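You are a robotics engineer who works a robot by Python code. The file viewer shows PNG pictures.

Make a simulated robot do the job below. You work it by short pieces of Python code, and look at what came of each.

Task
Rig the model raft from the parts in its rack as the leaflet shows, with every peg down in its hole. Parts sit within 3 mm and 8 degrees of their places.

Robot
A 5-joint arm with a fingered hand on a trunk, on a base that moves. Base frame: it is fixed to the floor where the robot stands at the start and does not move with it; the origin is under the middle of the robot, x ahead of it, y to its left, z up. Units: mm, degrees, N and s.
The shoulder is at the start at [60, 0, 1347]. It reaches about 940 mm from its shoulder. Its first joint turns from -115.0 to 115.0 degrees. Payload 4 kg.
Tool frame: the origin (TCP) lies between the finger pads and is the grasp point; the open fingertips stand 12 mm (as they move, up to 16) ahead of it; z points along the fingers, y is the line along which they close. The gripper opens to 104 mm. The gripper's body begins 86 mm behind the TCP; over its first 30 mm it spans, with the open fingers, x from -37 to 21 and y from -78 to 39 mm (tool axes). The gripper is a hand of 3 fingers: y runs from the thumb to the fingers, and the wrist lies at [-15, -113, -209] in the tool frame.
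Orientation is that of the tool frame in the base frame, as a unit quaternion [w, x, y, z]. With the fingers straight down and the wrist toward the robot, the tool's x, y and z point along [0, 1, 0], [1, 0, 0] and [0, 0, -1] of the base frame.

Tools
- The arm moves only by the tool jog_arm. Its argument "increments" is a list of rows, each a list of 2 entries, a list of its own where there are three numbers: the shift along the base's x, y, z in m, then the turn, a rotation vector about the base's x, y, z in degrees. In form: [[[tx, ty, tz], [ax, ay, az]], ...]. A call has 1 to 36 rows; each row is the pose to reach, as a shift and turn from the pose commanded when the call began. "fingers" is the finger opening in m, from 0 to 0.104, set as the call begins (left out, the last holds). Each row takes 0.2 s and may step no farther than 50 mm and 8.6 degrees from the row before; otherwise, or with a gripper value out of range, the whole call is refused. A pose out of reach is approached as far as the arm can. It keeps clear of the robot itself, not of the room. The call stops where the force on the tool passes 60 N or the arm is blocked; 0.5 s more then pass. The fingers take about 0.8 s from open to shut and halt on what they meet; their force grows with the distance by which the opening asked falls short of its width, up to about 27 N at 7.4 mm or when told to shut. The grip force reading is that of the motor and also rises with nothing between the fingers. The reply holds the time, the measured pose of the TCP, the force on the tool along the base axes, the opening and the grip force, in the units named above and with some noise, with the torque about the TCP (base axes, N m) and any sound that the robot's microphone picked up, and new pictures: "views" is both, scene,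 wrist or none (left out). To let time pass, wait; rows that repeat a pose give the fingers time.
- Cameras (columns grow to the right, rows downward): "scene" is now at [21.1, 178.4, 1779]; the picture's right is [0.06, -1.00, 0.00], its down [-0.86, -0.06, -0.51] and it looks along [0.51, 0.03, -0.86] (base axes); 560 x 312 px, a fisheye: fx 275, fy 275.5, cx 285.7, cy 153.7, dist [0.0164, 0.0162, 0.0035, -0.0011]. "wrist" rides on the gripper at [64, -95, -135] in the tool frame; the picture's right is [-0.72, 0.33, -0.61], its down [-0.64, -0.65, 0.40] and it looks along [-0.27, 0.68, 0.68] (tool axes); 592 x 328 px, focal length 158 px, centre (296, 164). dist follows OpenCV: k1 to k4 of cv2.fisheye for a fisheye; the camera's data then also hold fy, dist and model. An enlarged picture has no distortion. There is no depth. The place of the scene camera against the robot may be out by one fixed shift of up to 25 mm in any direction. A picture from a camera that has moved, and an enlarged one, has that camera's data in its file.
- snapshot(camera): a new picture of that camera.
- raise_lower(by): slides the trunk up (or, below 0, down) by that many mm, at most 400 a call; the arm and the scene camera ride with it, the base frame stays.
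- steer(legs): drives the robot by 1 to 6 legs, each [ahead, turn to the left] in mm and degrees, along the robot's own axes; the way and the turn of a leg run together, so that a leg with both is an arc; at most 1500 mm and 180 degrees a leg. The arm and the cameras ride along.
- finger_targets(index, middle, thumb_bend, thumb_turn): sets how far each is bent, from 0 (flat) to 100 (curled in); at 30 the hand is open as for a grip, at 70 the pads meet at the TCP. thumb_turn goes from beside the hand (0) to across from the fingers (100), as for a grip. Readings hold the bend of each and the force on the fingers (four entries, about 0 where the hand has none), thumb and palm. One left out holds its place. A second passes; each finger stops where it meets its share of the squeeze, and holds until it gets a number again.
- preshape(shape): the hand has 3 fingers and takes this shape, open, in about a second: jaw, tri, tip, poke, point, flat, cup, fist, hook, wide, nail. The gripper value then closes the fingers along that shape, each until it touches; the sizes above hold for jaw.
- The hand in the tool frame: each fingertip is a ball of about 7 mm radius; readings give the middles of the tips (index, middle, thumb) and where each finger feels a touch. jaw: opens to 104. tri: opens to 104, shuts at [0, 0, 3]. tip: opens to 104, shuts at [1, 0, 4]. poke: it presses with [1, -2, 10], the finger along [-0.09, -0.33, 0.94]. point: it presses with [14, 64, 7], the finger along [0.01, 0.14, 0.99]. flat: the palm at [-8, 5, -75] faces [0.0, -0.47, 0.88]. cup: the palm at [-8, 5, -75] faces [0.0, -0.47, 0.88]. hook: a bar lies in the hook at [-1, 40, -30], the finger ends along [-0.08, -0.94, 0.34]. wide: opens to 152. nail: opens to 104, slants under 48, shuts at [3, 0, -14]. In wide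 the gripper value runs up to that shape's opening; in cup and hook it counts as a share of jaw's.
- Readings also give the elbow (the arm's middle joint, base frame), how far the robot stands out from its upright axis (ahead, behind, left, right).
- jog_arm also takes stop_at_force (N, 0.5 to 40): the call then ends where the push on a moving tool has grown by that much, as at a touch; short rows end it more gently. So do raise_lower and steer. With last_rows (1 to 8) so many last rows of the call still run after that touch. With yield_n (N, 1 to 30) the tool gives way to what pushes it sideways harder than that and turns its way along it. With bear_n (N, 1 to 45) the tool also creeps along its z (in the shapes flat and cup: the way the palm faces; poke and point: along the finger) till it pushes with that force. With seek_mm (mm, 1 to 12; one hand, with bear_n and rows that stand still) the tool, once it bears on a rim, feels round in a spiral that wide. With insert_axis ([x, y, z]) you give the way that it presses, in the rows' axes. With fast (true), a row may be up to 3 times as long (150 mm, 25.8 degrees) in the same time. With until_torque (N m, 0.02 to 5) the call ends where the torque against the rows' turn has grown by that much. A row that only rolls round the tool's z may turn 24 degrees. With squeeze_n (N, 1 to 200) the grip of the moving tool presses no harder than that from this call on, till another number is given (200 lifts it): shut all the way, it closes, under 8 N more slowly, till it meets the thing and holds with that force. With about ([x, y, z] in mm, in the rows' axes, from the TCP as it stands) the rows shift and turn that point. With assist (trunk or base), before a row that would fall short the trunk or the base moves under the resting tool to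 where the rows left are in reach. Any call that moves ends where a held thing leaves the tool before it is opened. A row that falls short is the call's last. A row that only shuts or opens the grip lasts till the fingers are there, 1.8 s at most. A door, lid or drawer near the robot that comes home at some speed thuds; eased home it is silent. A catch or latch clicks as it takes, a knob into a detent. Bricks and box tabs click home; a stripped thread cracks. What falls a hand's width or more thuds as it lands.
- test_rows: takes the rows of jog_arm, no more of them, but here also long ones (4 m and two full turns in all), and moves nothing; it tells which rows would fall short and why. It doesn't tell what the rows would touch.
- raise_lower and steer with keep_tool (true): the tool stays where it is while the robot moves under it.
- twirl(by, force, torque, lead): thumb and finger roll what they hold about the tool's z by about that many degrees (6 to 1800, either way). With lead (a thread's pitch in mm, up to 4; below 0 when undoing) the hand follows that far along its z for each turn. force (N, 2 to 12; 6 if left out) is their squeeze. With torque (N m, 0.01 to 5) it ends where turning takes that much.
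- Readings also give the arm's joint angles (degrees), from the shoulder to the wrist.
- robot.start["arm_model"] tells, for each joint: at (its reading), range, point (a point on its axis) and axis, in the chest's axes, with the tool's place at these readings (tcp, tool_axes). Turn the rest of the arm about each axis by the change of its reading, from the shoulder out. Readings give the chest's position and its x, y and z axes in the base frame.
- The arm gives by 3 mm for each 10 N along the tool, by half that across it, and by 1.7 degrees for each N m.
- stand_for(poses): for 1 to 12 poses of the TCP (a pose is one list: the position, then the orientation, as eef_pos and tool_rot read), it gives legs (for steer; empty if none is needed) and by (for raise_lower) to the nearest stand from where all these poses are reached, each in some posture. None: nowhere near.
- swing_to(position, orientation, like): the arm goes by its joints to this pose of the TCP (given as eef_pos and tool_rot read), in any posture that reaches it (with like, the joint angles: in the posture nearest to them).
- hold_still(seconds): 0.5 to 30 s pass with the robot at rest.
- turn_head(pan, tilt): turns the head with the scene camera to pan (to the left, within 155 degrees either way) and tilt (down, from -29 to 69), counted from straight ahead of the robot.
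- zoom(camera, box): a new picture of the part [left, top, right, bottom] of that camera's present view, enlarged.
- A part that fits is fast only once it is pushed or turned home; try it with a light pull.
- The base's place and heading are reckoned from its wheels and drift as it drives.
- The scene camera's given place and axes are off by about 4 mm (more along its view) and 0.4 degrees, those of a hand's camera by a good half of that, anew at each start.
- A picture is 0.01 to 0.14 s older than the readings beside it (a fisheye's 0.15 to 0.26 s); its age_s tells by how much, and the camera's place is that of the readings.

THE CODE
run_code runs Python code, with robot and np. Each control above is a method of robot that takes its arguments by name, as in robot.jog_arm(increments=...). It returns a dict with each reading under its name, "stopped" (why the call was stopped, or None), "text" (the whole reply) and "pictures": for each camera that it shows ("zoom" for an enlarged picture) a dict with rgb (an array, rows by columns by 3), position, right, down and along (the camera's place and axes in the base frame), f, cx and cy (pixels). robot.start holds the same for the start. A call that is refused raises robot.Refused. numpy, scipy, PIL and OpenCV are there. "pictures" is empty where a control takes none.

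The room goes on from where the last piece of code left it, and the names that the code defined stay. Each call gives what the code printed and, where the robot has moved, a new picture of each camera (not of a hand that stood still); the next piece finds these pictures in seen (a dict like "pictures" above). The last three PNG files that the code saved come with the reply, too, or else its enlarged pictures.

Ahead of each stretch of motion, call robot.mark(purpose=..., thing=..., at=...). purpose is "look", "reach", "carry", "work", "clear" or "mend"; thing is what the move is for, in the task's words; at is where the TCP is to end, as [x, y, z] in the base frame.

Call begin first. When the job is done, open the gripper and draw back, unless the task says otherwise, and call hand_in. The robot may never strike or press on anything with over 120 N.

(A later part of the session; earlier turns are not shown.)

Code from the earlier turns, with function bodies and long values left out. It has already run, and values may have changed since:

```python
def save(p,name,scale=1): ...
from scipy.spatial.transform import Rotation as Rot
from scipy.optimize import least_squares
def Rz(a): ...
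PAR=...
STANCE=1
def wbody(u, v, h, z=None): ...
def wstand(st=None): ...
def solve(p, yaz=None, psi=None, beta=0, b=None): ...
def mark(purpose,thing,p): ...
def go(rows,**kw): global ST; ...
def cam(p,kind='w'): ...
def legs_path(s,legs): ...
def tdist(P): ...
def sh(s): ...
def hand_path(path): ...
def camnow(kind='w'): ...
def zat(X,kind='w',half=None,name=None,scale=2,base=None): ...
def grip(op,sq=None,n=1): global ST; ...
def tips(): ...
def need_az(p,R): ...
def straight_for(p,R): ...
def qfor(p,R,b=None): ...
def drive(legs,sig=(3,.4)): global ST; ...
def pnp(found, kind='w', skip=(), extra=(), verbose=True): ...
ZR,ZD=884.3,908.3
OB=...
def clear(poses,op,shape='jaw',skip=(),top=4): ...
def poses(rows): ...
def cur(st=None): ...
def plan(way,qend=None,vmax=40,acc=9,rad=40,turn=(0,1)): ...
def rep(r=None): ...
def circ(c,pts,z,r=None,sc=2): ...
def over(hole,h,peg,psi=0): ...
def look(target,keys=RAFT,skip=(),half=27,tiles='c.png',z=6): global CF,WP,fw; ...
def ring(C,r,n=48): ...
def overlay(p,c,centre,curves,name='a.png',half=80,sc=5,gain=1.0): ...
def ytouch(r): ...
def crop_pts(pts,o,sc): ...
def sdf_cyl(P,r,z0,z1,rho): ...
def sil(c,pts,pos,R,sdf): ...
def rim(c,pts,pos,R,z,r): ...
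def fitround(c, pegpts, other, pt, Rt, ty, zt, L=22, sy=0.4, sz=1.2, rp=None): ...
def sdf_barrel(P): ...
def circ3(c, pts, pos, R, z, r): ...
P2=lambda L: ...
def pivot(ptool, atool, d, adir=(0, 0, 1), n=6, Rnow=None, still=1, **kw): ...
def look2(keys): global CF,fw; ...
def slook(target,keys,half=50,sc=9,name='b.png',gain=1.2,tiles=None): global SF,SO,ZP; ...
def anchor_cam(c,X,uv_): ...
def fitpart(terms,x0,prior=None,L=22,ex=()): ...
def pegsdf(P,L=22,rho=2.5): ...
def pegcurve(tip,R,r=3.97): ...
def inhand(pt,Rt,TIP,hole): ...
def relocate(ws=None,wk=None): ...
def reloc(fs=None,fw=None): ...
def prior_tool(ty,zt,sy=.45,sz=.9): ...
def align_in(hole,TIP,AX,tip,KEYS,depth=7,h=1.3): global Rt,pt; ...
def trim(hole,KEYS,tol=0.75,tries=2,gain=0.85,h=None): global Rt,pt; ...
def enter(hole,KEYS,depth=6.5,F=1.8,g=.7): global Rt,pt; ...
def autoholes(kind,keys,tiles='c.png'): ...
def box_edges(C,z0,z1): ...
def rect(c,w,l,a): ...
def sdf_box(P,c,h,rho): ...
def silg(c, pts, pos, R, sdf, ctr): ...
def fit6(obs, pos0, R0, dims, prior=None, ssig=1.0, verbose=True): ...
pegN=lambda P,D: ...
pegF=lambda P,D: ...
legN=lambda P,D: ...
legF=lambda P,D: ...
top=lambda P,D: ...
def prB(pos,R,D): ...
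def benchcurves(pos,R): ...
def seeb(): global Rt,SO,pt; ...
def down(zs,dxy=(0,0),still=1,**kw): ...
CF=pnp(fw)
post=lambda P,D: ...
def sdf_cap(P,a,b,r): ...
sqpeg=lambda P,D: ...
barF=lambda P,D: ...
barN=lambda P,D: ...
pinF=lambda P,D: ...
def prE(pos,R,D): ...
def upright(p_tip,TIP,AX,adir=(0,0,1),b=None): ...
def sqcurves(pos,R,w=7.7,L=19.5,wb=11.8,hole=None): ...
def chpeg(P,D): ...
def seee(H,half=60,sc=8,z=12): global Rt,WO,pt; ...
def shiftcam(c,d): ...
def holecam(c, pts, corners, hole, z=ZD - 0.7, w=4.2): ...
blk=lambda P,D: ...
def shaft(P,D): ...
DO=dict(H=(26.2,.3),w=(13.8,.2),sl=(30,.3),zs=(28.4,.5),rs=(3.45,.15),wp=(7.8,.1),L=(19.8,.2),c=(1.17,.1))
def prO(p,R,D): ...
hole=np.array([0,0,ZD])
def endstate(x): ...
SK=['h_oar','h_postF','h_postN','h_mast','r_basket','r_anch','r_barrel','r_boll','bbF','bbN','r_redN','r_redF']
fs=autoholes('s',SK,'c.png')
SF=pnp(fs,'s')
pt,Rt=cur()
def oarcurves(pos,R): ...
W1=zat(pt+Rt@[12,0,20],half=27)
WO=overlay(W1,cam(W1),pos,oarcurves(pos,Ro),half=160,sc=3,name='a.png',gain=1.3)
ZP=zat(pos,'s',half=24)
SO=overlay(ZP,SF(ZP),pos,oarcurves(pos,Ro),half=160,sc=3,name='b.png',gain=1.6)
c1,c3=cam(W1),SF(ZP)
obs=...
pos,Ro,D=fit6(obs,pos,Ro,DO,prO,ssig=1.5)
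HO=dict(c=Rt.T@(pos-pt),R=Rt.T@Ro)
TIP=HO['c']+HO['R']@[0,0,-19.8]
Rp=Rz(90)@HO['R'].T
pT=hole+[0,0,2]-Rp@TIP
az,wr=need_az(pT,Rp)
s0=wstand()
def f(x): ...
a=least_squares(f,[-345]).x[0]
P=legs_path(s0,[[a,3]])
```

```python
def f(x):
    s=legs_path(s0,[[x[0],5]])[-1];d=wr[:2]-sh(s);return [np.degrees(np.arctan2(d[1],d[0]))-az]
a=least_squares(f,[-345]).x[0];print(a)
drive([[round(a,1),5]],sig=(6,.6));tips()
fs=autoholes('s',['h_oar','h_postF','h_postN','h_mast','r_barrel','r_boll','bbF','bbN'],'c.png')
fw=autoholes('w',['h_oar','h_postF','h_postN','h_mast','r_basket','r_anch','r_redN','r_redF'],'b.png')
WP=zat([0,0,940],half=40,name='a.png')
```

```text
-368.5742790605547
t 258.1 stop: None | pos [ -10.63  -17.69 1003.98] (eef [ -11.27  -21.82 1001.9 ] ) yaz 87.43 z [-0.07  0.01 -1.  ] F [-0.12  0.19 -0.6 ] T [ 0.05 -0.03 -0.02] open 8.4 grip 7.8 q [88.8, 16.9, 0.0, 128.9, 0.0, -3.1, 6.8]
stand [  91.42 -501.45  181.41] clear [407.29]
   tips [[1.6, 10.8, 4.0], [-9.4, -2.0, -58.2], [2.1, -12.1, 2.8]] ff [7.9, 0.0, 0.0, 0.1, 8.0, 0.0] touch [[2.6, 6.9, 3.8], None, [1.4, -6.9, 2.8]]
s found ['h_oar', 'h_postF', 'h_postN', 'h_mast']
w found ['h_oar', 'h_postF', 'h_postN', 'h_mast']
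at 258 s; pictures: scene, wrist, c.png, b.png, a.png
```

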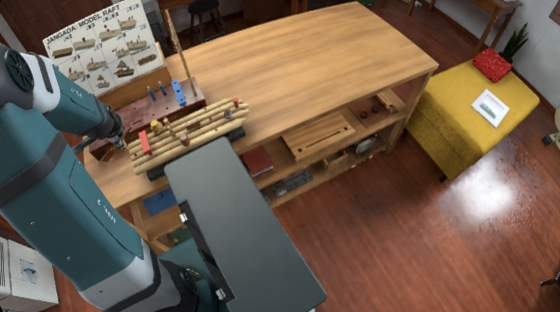

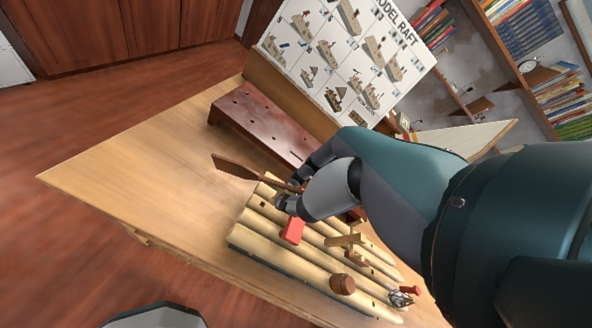

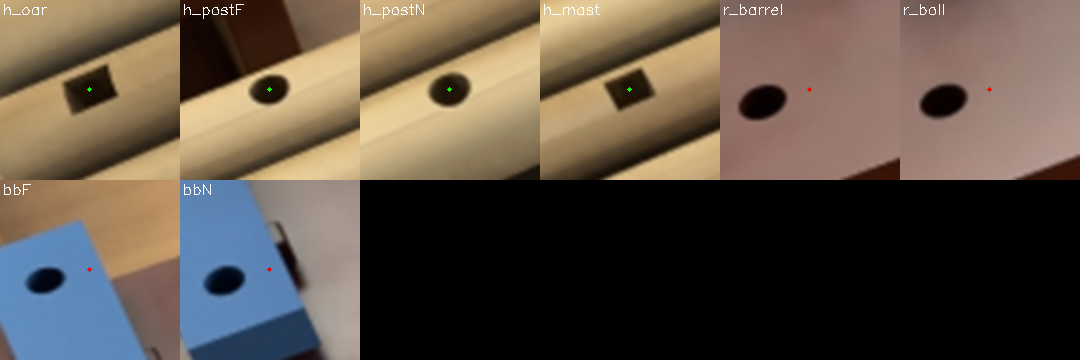

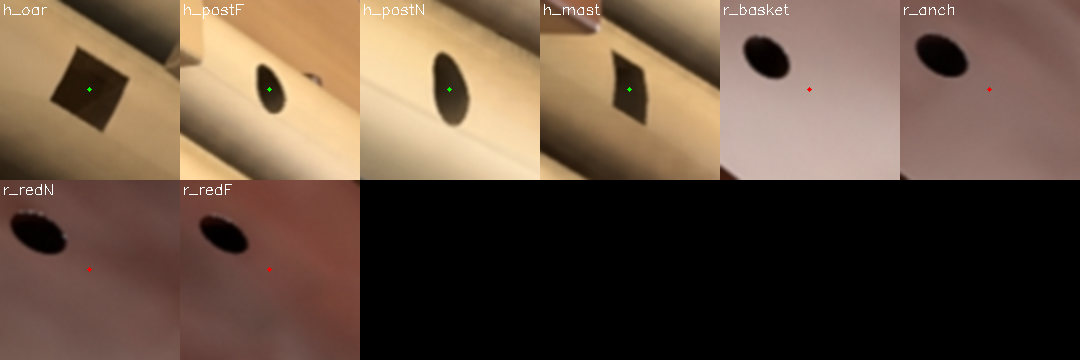

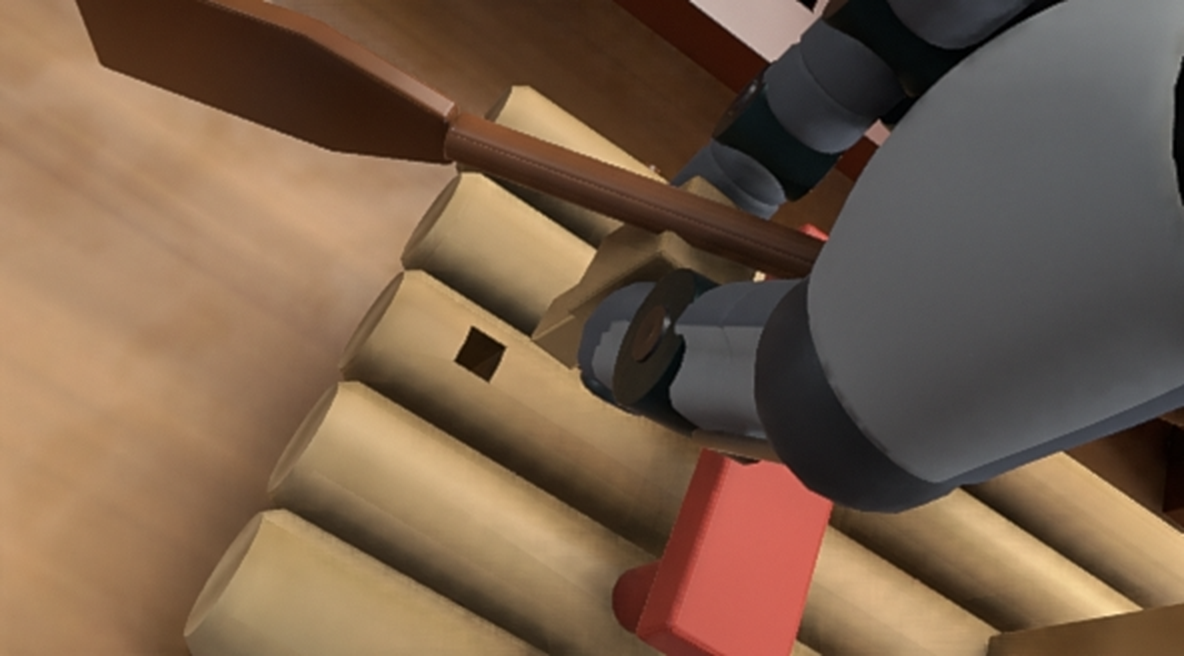

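```python
reloc(fs,fw)
K2=['h_oar','h_postF','h_postN','h_mast','r_basket','r_anch','r_redN','r_redF']
pt,Rt=look(hole,keys=K2,tiles=None)
ph=hole+[0,0,9]-Rp@TIP;q,er=qfor(ph,Rp);print(q,er,'more drive',straight_for(ph,Rp))
pe=cur()[0]+ph-pt
rows=plan([pe+[0,0,22],pe],q,vmax=20,acc=6,rad=15,turn=(0,.7));clear(poses(rows),14,'tip',skip=['oar'])
go(rows+[rows[-1]]);tips()
pt,Rt=look(hole,keys=K2,half=27,z=22);pos,Ro=pt+Rt@HO['c'],Rt@HO['R'];print('tip',pt+Rt@TIP,Rot.from_matrix(Ro@Rz(-90)).as_rotvec(degrees=True))
WO=overlay(WP,CF(WP),hole+[0,0,20],oarcurves(pos,Ro),half=96,sc=5,name='a.png',gain=1.3)
slook(hole+[0,0,22],['h_oar','h_postF','h_postN','h_mast','r_barrel','r_boll'],half=96,sc=5,name='b.png',gain=1.3);print(WO,SO)
```

```text
rms [0.27, 0.51] last e [-0.13  0.12  0.34  0.01 -0.03  0.03] [ 0.04  0.18  0.08 -0.04  0.02 -0.03]
sshift [  0.46  -0.29 -21.97]; scam [-4.24  0.65 -0.27 -0.07 -0.23 -0.23]; wcam [ 1.59 -1.21 -0.69 -0.3  -0.1  -0.05]; zd [908.1]; zr [884.06]; dv [25.97]; T11 [-156.43 -617.88   59.41]; 
tcp [  -1.83  -17.29 1003.98] stand [  98.51 -501.41  181.21] [406.96]
w found ['h_oar', 'h_postF', 'h_postN', 'h_mast', 'r_basket', 'r_anch', 'r_redN', 'r_redF']
pnp e [-0.08  0.43  1.19  0.    0.03  0.08] res [-0.3 -0.1 -0.2 -0.3 -0.1  0.8  0.1 -0.8  0.6  0.7  0.3  0.1  0.  -0.1 -0.2 -0.3]
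tcp by holes [  -1.33  -16.78 1002.93]
[ 89.14  26.1    0.   125.4    0.    -9.59   4.23] [ 0.02 -0.46 -0.34] more drive -8.858563871620508
rows 5 ikerr 0.0 qmin [ 89.  18. 127. -10.   4.] qmax [ 89.  26. 128.  -4.   7.]
clear [('red', (30.3, 'thumb')), ('deck', (37.5, 'thumb')), ('basket', (75.0, 'middle')), ('esp', (106.3, 'middle'))]
t 259.5 stop: None | pos [  1.44  -0.74 956.09] (eef [  2.35  -3.02 957.7 ] ) yaz 88.94 z [-0.04  0.02 -1.  ] F [-0.34 -0.96  0.2 ] T [-0.02 -0.01  0.  ] open 8.3 grip 7.7 q [89.1, 25.6, 0.0, 126.5, 0.0, -10.1, 4.2]
  * touch: [[2.0, 6.9, 3.8], -, [1.3, -6.1, 3.0]]
   tips [[1.6, 10.8, 4.0], [-9.4, -2.0, -58.2], [2.1, -12.1, 2.8]] ff [7.8, 0.0, 0.1, 0.1, 7.9, 0.1] touch [[2.0, 6.9, 3.8], None, [1.3, -6.1, 3.0]]
w found ['h_mast', 'r_basket', 'r_anch', 'r_redN', 'r_redF']
pnp e [ 1.33  0.42  0.63  0.08 -0.04  0.02] res [-0.1 -0.1  0.4  0.6  0.1 -0.1 -0.2 -0.2 -0.2 -0.1]
tcp by holes [  2.6   -0.03 956.26]
tip [  1.     0.24 916.99] [ 0.08 -0.56 -0.12]
s found ['h_oar', 'h_postF', 'h_postN', 'h_mast', 'r_barrel', 'r_boll']
pnp e [-0.17  0.35  0.26 -0.03  0.04  0.  ] res [-0.2  0.1 -0.2 -0.  -0.1  0.1 -0.2 -0.3  0.2 -0.1  0.4  0.1]
(190, 70) (191, 179)
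at 259 s; pictures: scene, wrist, c.png, a.png, b.png
```

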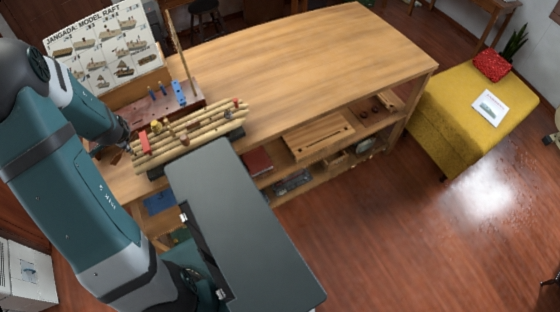

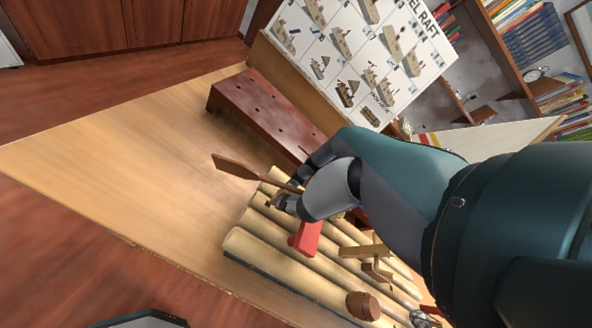

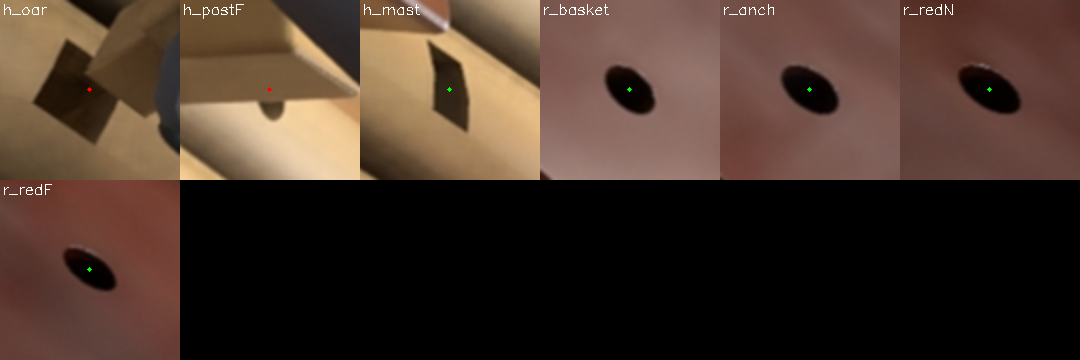

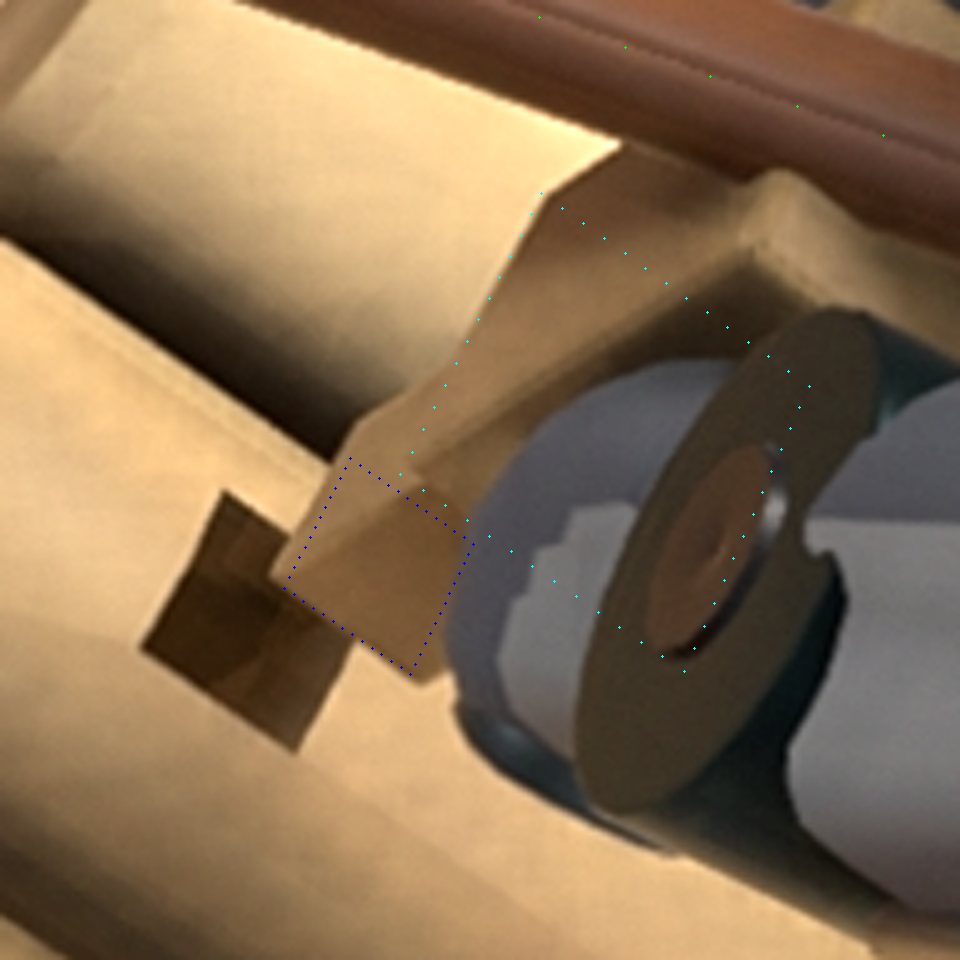

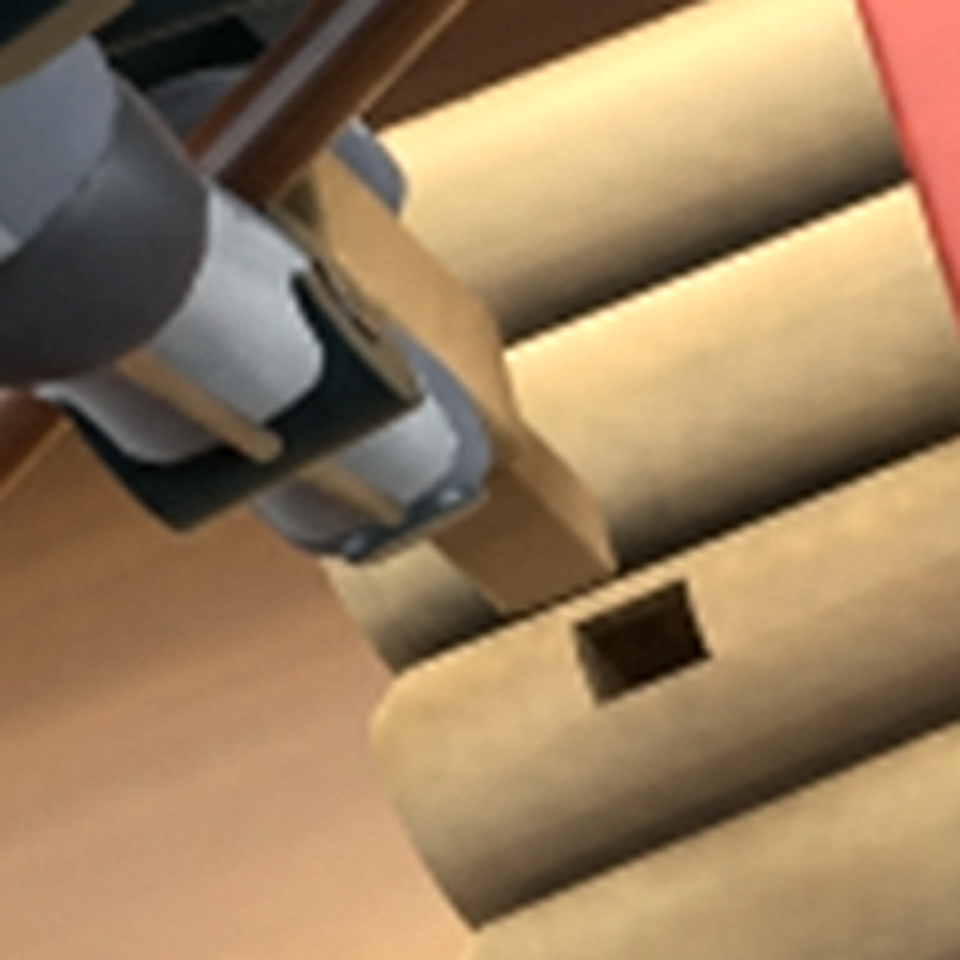

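```python
cw=holecam(CF(WP),crop_pts([(224,490),(139,649),(297,754)],WO,5),[(-1,1),(-1,-1),(1,-1)],hole)
cs_=holecam(SF(ZP),crop_pts([(571,624),(686,578),(713,658),(598,706)],SO,5),[(-1,1),(1,1),(1,-1),(-1,-1)],hole)
obs=[(cw,crop_pts([(440,375),(362,419),(345,440),(272,570),(278,583),(350,633),(415,683),(435,680)],WO,5),chpeg,[0,0,-10],.12,0),
(cw,crop_pts([(610,152),(552,194),(535,220),(470,335)],WO,5),blk,[0,0,10],.15,0),
(cw,crop_pts([(260,8),(430,76),(610,140)],WO,5),shaft,[0,0,27],.15,0),
(cs_,crop_pts([(530,425),(560,460),(592,497),(603,520),(614,565),(445,548),(470,578),(500,610)],SO,5),chpeg,[0,0,-10],.18,1),
(cs_,crop_pts([(345,165),(420,243),(490,317),(503,350),(515,400)],SO,5),blk,[0,0,10],.2,1)]
DO2=dict(H=(26,.1),w=(13.7,.1),sl=(30,.1),zs=(28.6,.3),rs=(3.35,.1),wp=(7.8,.1),L=(19.8,.15),c=(1.18,.1))
R0=Rt@HO['R']
pos,Ro,D=fit6(obs,pt+Rt@HO['c'],R0,DO2,lambda p,R,D:np.r_[prO(p,R,D),Rot.from_matrix(R@R0.T).as_rotvec(degrees=True)/.6],ssig=.15)
tp=pos-Ro[:,2]*19.8;print('tip',tp,'model',pt+Rt@TIP,Rot.from_matrix(Ro@Rz(-90)).as_rotvec(degrees=True))
```

```text
corner err [[0.46, 0.22], [0.42, 0.29], [0.44, 0.36]]
corner err [[0.06, 0.58], [0.11, 0.36], [0.2, 0.45], [0.15, 0.52]]
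pos [ -0.22  -0.72 938.13] rot [ 0.   -0.47 89.19] sd [0.1  0.2  0.35 0.32 0.21 0.45] scene off [-0.13  0.1   0.1 ] {'H': np.float64(26.0), 'w': np.float64(13.64), 'sl': np.float64(30.0), 'zs': np.float64(28.43), 'rs': np.float64(3.39), 'wp': np.float64(7.78), 'L': np.float64(19.74), 'c': np.float64(1.2)}
    [-0.09  0.03 -0.02  0.1  -0.05 -0.07  0.06  0.1 ]
    [ 0.   -0.12 -0.06  0.12]
    [-0.11  0.11  0.08]
    [ 0.25  0.09 -0.08 -0.09 -0.22 -0.26 -0.06  0.03]
    [ 0.07  0.04 -0.05 -0.15 -0.31]
    prior [-1.4 -3.1  0.4  0.4 -1.1]
tip [ -0.12  -0.61 918.33] model [  1.     0.24 916.99] [ 0.3  -0.3  -0.81]
at 259 s; pictures: none, as the robot has not moved
```

```python
HO=dict(c=Rt.T@(pos+[.44,.29,-.15]-pt),R=Rt.T@Ro);TIP=HO['c']+HO['R']@[0,0,-19.8]
down([3.5,6.5,8,9,10,11,12,13.1,14.2,15.3],dxy=(.1,.55),stop_at_force=1.8);tips()
def seeo():
    global pt,Rt,WO
    pt,Rt=look(hole,keys=K2[1:],half=27,z=22,tiles=None);pos,Ro=pt+Rt@HO['c'],Rt@HO['R'];print('tip',pt+Rt@TIP,Rot.from_matrix(Ro@Rz(-90)).as_rotvec(degrees=True))
    WO=overlay(WP,CF(WP),hole+[0,0,10],oarcurves(pos,Ro),half=60,sc=8,name='a.png',gain=1.3)
    slook(hole+[0,0,10],['h_postF','h_postN','h_mast','r_barrel','r_boll'],half=60,sc=8,name='b.png',gain=1.3);print(WO,SO)
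seeo()
```

```text
t 262.1 stop: None | pos [  0.71  -0.18 942.83] (eef [  1.88  -3.21 941.9 ] ) yaz 88.88 z [-0.04  0.02 -1.  ] F [-0.39 -0.47 -0.5 ] T [ 0.01  0.04 -0.03] open 8.9 grip 7.7 q [89.0, 27.8, 0.0, 126.3, 0.0, -12.3, 4.2]
  * touch: [[1.6, 6.4, 3.5], -, [0.8, -6.9, 3.5]]
   tips [[1.6, 10.8, 4.0], [-9.4, -2.0, -58.2], [1.2, -12.3, 2.6]] ff [8.3, 0.1, 0.0, 0.0, 8.0, 0.0] touch [[1.6, 6.4, 3.5], None, [0.8, -6.9, 3.5]]
w found ['h_mast', 'r_basket', 'r_anch', 'r_redN', 'r_redF']
pnp e [ 1.    0.9   1.21  0.09 -0.06 -0.06] res [-0.  -0.2  0.5  0.5 -0.   0.  -0.3 -0.1 -0.1 -0.2]
tcp by holes [  2.05   0.53 942.21]
tip [ -0.3    0.18 904.13] [ 0.22 -0.19 -0.8 ]
s found ['h_postF', 'h_postN', 'h_mast', 'r_barrel', 'r_boll']
pnp e [-0.15  0.31  0.65 -0.03  0.03 -0.  ] res [-0.2  0.  -0.1  0.2 -0.1 -0.2  0.1 -0.   0.3  0.1]
(201, 122) (233, 215)
at 262 s; pictures: scene, wrist, a.png, b.png
```

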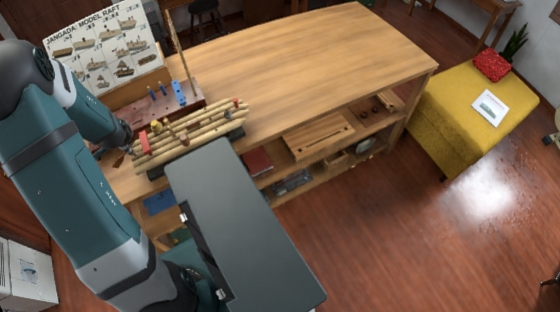

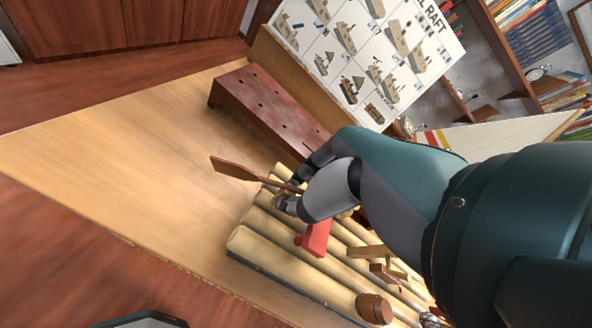

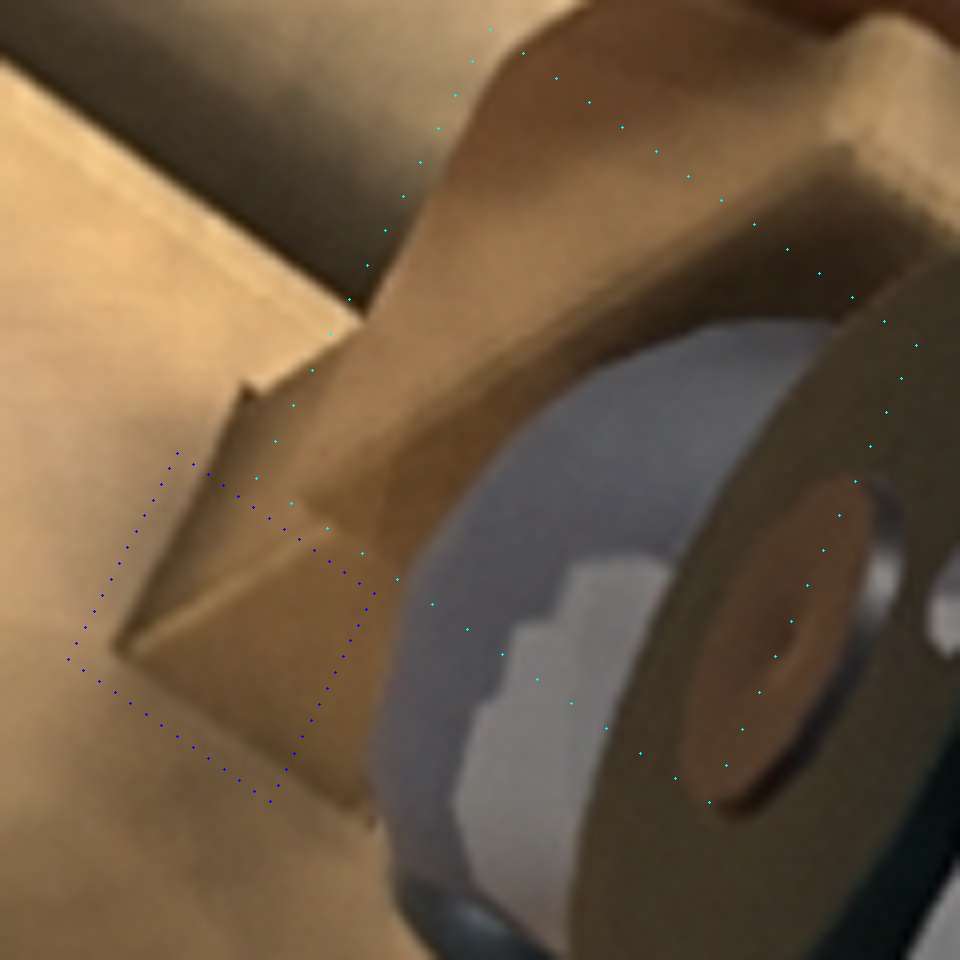

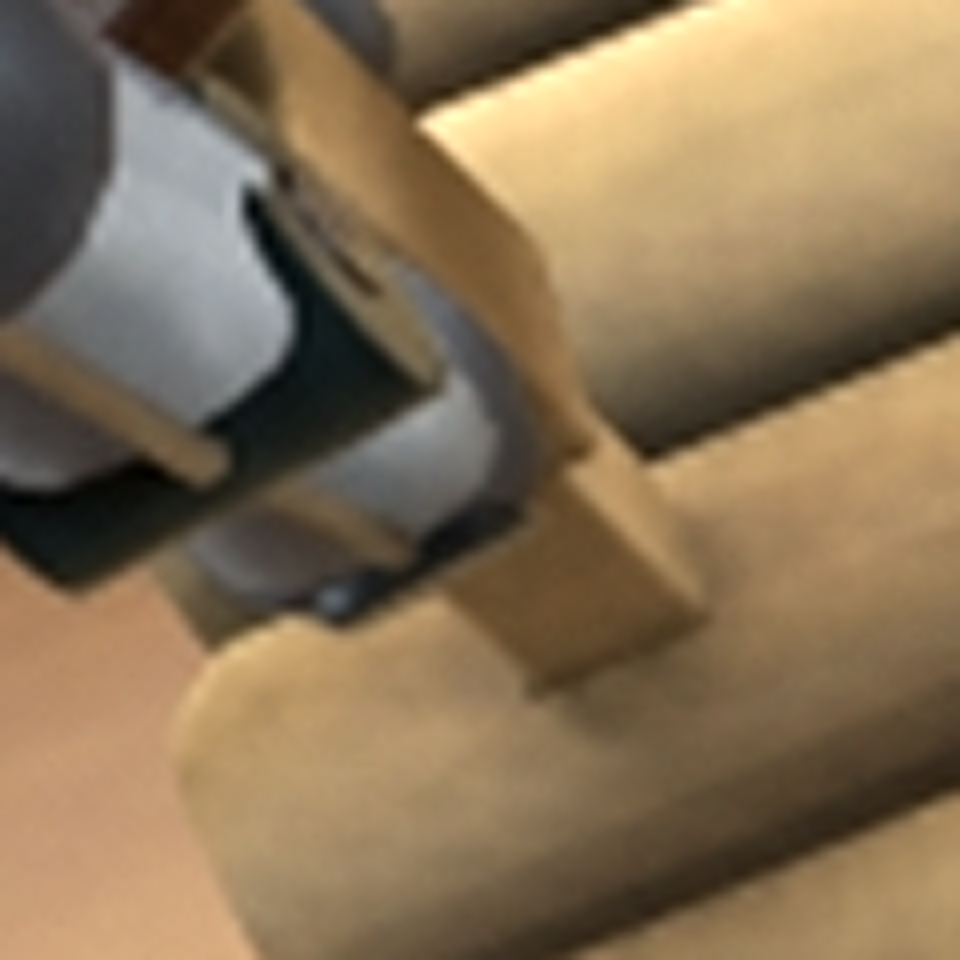

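```python
down([2,4.5,7,9.5,12,13.7,15,16,17],stop_at_force=2.6);tips()
seeo()
```

```text
t 264.6 stop: stopped in row 10: the force on the tool changed by as much as was asked; the commanded pose now lies on the row's line, as far along as the tool got | pos [  0.81  -1.5  927.12] (eef [  1.18  -3.02 926.6 ] ) yaz 88.92 z [-0.04  0.02 -1.  ] F [0.51 0.86 1.3 ] T [ 0.03 -0.02 -0.01] open 9.3 grip 7.5 q [89.1, 30.3, 0.0, 126.1, 0.0, -14.5, 4.2]
  * touch: [[1.5, 7.3, 4.2], -, [0.9, -6.7, 3.8]]
  * stopped in row 10: the force on the tool changed by as much as was asked; the commanded pose now lies on the row's line, as far along as the tool got
   tips [[1.6, 10.8, 4.0], [-9.4, -2.0, -58.2], [1.2, -12.3, 2.6]] ff [8.5, 0.1, 0.0, 0.1, 8.0, 0.0] touch [[1.5, 7.3, 4.2], None, [0.9, -6.7, 3.8]]
w found ['h_mast', 'r_basket', 'r_anch', 'r_redN', 'r_redF']
pnp e [ 1.67 -0.02  2.03  0.1  -0.05 -0.02] res [-0.1 -0.1  0.5  0.5  0.1 -0.1 -0.3 -0.1 -0.2 -0.1]
tcp by holes [  2.28   0.62 926.74]
tip [ -0.06   0.31 888.66] [ 0.27 -0.21 -0.79]
s found ['h_postF', 'h_postN', 'h_mast', 'r_barrel', 'r_boll']
pnp e [-0.14  0.29  0.68 -0.02  0.04 -0.  ] res [-0.3  0.  -0.   0.2 -0.1 -0.2  0.2 -0.   0.3  0.1]
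(193, 128) (233, 215)
at 265 s; pictures: scene, wrist, a.png, b.png
```

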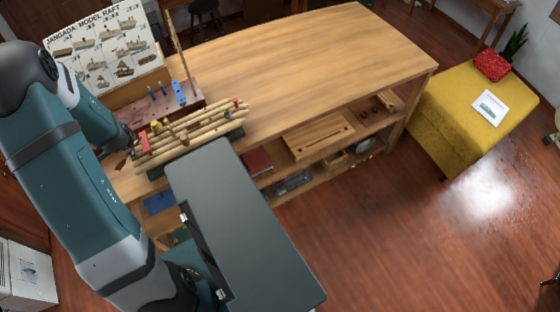

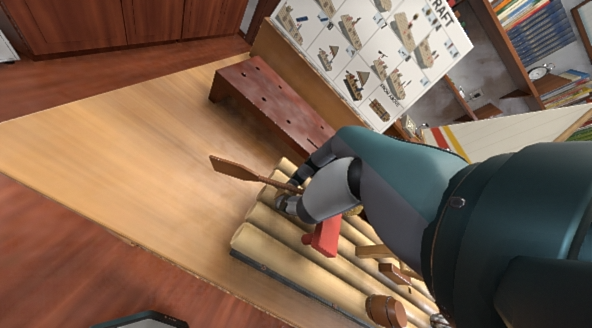

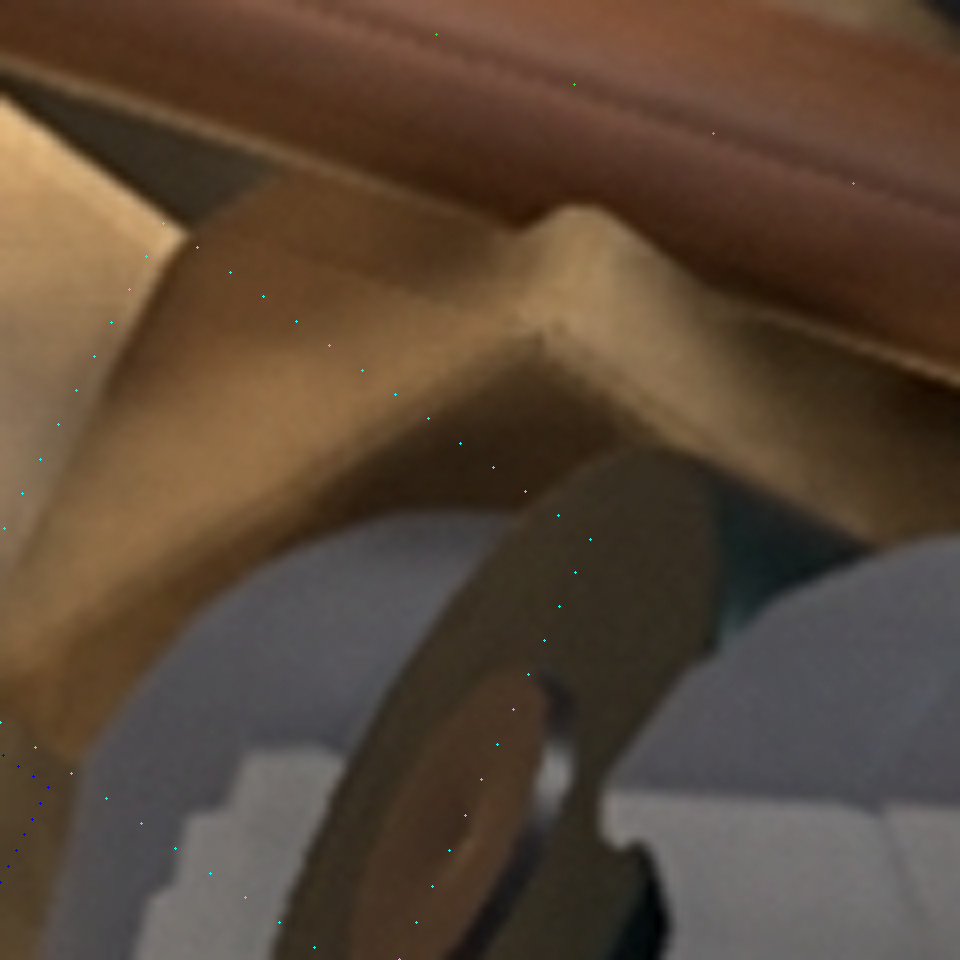

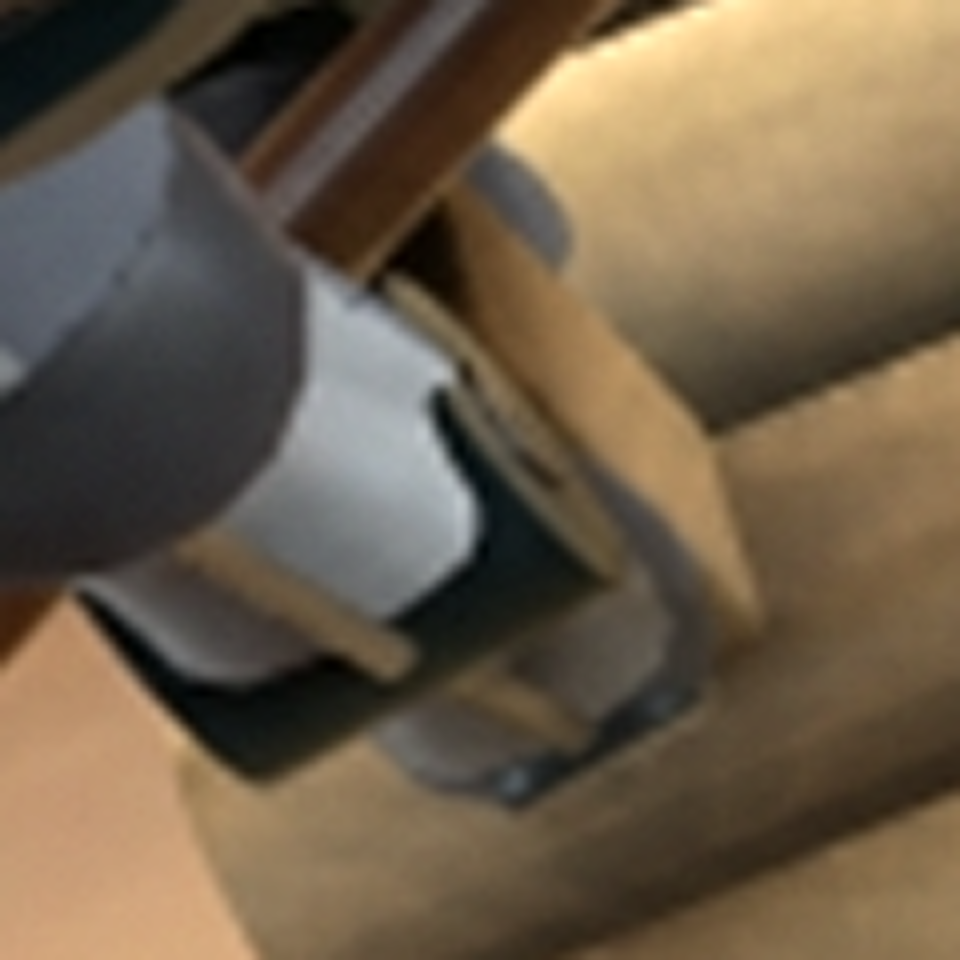

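```python
OB['oar']=[((53,0,967),(-65,0,899),4),((0,0,909),(0,0,929),8)]
p0=cur()[0];pe=p0+[0,0,100]
mark('clear','oar',pe)
grip(0.034)
rows=plan([pe],None,vmax=32,acc=7);clear(poses(rows),34,'tip',top=3);go(rows)
pt,Rt=look(hole,keys=K2[1:],half=34,z=22,tiles=None)
ST=robot.preshape(shape='tri');rep()
P1=np.array([116.5,234,ZR]);P2_=np.array([161.2,232.4,ZR])
mark('reach','blue post',P1+[0,0,36])
P=legs_path(wstand(),[[0,-18]]);H=hand_path(P);R0=cur()[1];clear([(h,Rz(s[2]-P[0,2])@R0) for h,s in zip(H,P)],98,'tri')
drive([[0,-18]])
fs=autoholes('s',['h_postF','h_postN','h_mast','r_basket','r_anch','r_barrel','r_boll','bbF','bbN'],'c.png')
fw=autoholes('w',['h_postF','h_postN','h_mast','r_basket','r_anch','r_barrel','r_boll','bbF','bbN'],'b.png')
```

```text
t 265.9 stop: None | pos [  0.78  -1.64 926.89] (eef [  1.08  -3.2  926.4 ] ) yaz 88.92 z [-0.04  0.02 -1.  ] F [0.68 0.18 0.4 ] T [ 0.02  0.03 -0.03] open 33.6 grip 0.1 q [89.1, 30.3, 0.0, 126.1, 0.0, -14.5, 4.2]
tips [[1.0, 24.0, 3.5], [-9.1, -4.2, -47.9], [-0.3, -24.9, 3.1]] ff [0.0, 0.2, 0.0, 0.0, 0.0, 0.0] touch None
rows 7 ikerr 0.0 qmin [ 89.  16. 125. -14.   4.] qmax [ 89.  29. 126.   1.   4.]
clear [('oar', (6.4, 'index')), ('deck', (6.7, 'thumb')), ('red', (17.3, 'middle'))]
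t 267.8 stop: None | pos [   0.37   -1.91 1026.64] (eef [   2.66   -4.25 1026.9 ] ) yaz 89.04 z [-0.04  0.02 -1.  ] F [ 0.   0.  -0.3] T [ 0.02 -0.01  0.  ] open 33.6 grip 0.0 q [89.0, 15.5, 0.0, 125.5, 0.0, 0.8, 4.2]
w found ['h_postF', 'h_postN', 'h_mast', 'r_basket', 'r_anch', 'r_redN', 'r_redF']
pnp e [ 1.43  0.01  0.98 -0.    0.02  0.07] res [-0.2 -0.3 -0.1  0.9  0.  -0.8  0.4  0.5  0.1 -0.2  0.   0.  -0.1 -0.1]
tcp by holes [   1.71   -0.79 1026.83]
t 268.7 stop: None | pos [   0.42   -1.87 1026.31] (eef [   2.71   -4.16 1026.6 ] ) yaz 89.04 z [-0.04  0.02 -1.  ] F [ 0.25 -0.96 -0.3 ] T [ 0.01  0.   -0.02] open 94.4 grip 0.0 q [89.0, 15.6, 0.0, 125.5, 0.0, 0.8, 4.2]
clear [('esp', (29.1, 'thumb')), ('basket', (59.8, 'middle')), ('oar', (61.3, 'thumb')), ('red', (65.8, 'thumb'))]
t 271.3 stop: None | pos [ 159.02    5.33 1026.42] (eef [ 159.98    1.5  1026.4 ] ) yaz 70.91 z [-0.04  0.03 -1.  ] F [-0.23  0.6   1.6 ] T [-0.03 -0.01  0.  ] open 96.5 grip 0.1 q [89.0, 15.6, 0.0, 125.5, 0.0, 0.8, 4.2]
stand [ 101.9  -500.39  163.31] clear [405.81]
s found ['h_postF', 'h_postN', 'h_mast', 'r_barrel', 'r_boll', 'bbF', 'bbN']
w found ['h_postN', 'r_basket', 'r_barrel', 'r_boll', 'bbF', 'bbN']
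at 278 s; pictures: scene, wrist, a.png, c.png, b.png
```

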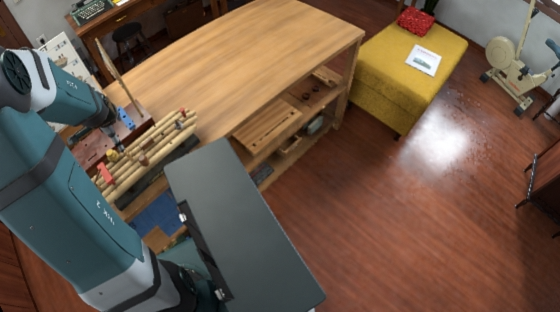

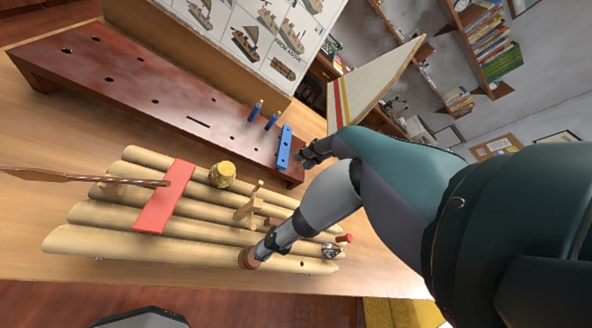

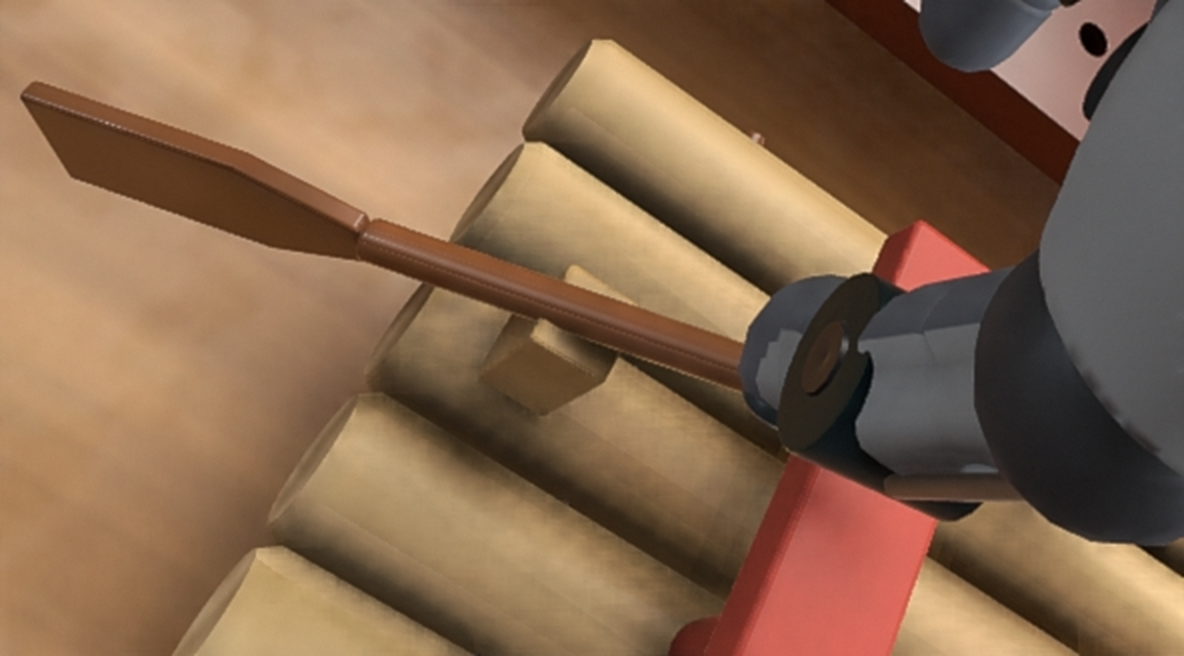

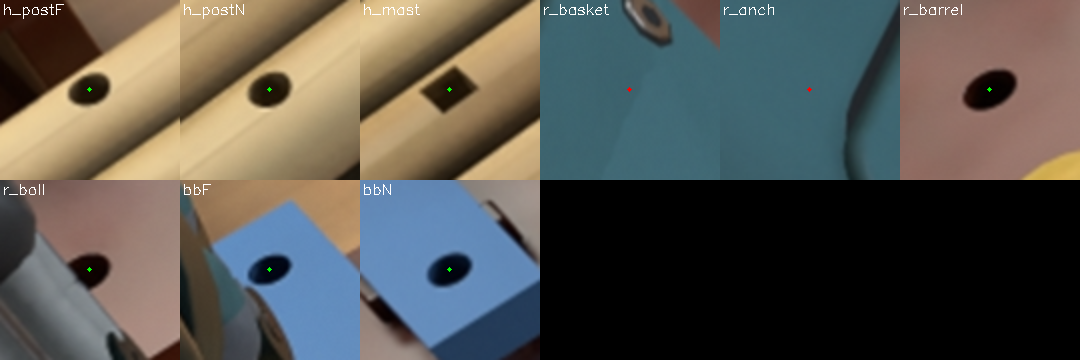

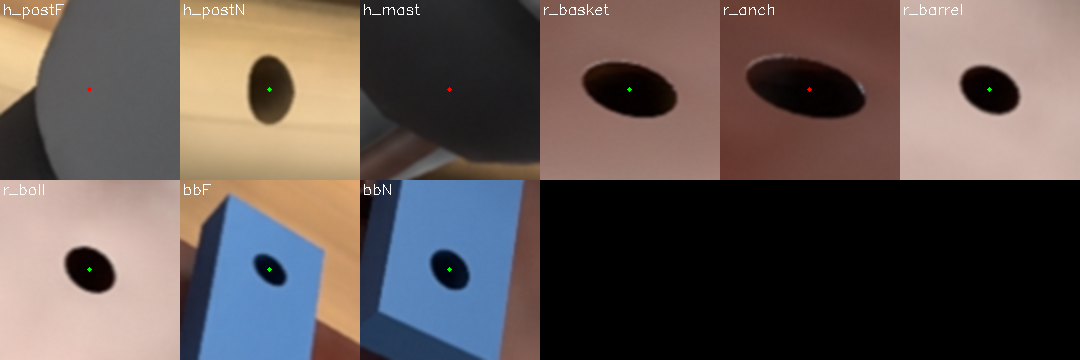

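```python
reloc([f for f in fs if f[0]!='r_boll'],fw)
PB=P2_
q,Rg,yz,e=solve(PB+[0,0,36],psi=0);print(q,yz)
pg=PB+[0,0,33]-Rg@[0,0,3.4];p1=pg+[0,0,16];q,R,yz,e=solve(p1,psi=0)
mark('reach','blue post',pg)
rows=plan([np.r_[pg[:2],1015],p1],q,vmax=36,acc=8,rad=45,turn=(0,.7));clear(poses(rows),40,'tri',top=5)
go(rows+[rows[-1]],fingers=0.040);tips()
RK=['r_basket','r_barrel','r_boll','bbF','bbN','r_anch']
pt,Rt=look(PB,keys=RK,half=30,z=30);print(pt-p1)
```

```text
rms [0.54, 0.26] last e [ 0.16 -0.08  0.03  0.02  0.01 -0.02] [-0.    0.24  0.12 -0.04  0.03 -0.02]
sshift [  0.46  -0.29 -21.97]; scam [-4.24  0.65 -0.27 -0.07 -0.23 -0.23]; wcam [ 1.59 -1.21 -0.69 -0.3  -0.1  -0.05]; zd [908.1]; zr [884.06]; dv [25.97]; T12 [-156.58 -617.91   59.37]; 
tcp [ 159.34    5.07 1026.42] stand [ 101.85 -500.61  163.27] [406.03]
[83.72 58.    0.   69.63  0.   15.36  0.01] 79.53779843513958
rows 12 ikerr 0.0 qmin [84. 17. 71.  1.  0.] qmax [ 89.  56. 124.  21.   4.]
clear [('post2', (11.9, 'thumb')), ('esp', (23.6, 'thumb')), ('blue', (31.0, 'middle')), ('post1', (32.5, 'thumb')), ('rack', (40.4, 'index'))]
t 281.3 stop: None | pos [162.36 232.15 938.63] (eef [164.2  228.22 937.3 ] ) yaz 79.17 z [ 0.  0. -1.] F [ 0.28 -0.51  0.  ] T [-0.01  0.01  0.02] open 40.2 grip 0.1 q [84.2, 55.7, 0.0, 71.1, 0.0, 16.3, -0.1]
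   tips [[8.8, 26.7, 3.7], [-8.6, 27.9, 3.6], [-1.1, -28.1, 3.6]] ff [0.0, 0.0, 0.1, 0.1, 0.0, 0.0] touch None
w found ['r_boll', 'bbN']
pnp e [ 0.4   0.58  1.15  0.04 -0.05 -0.09] res [-0.1  0.5  0.2 -0.4]
tcp by holes [163.28 232.57 937.83]
[2.08 0.17 1.13]
at 281 s; pictures: scene, wrist, c.png, a.png
```

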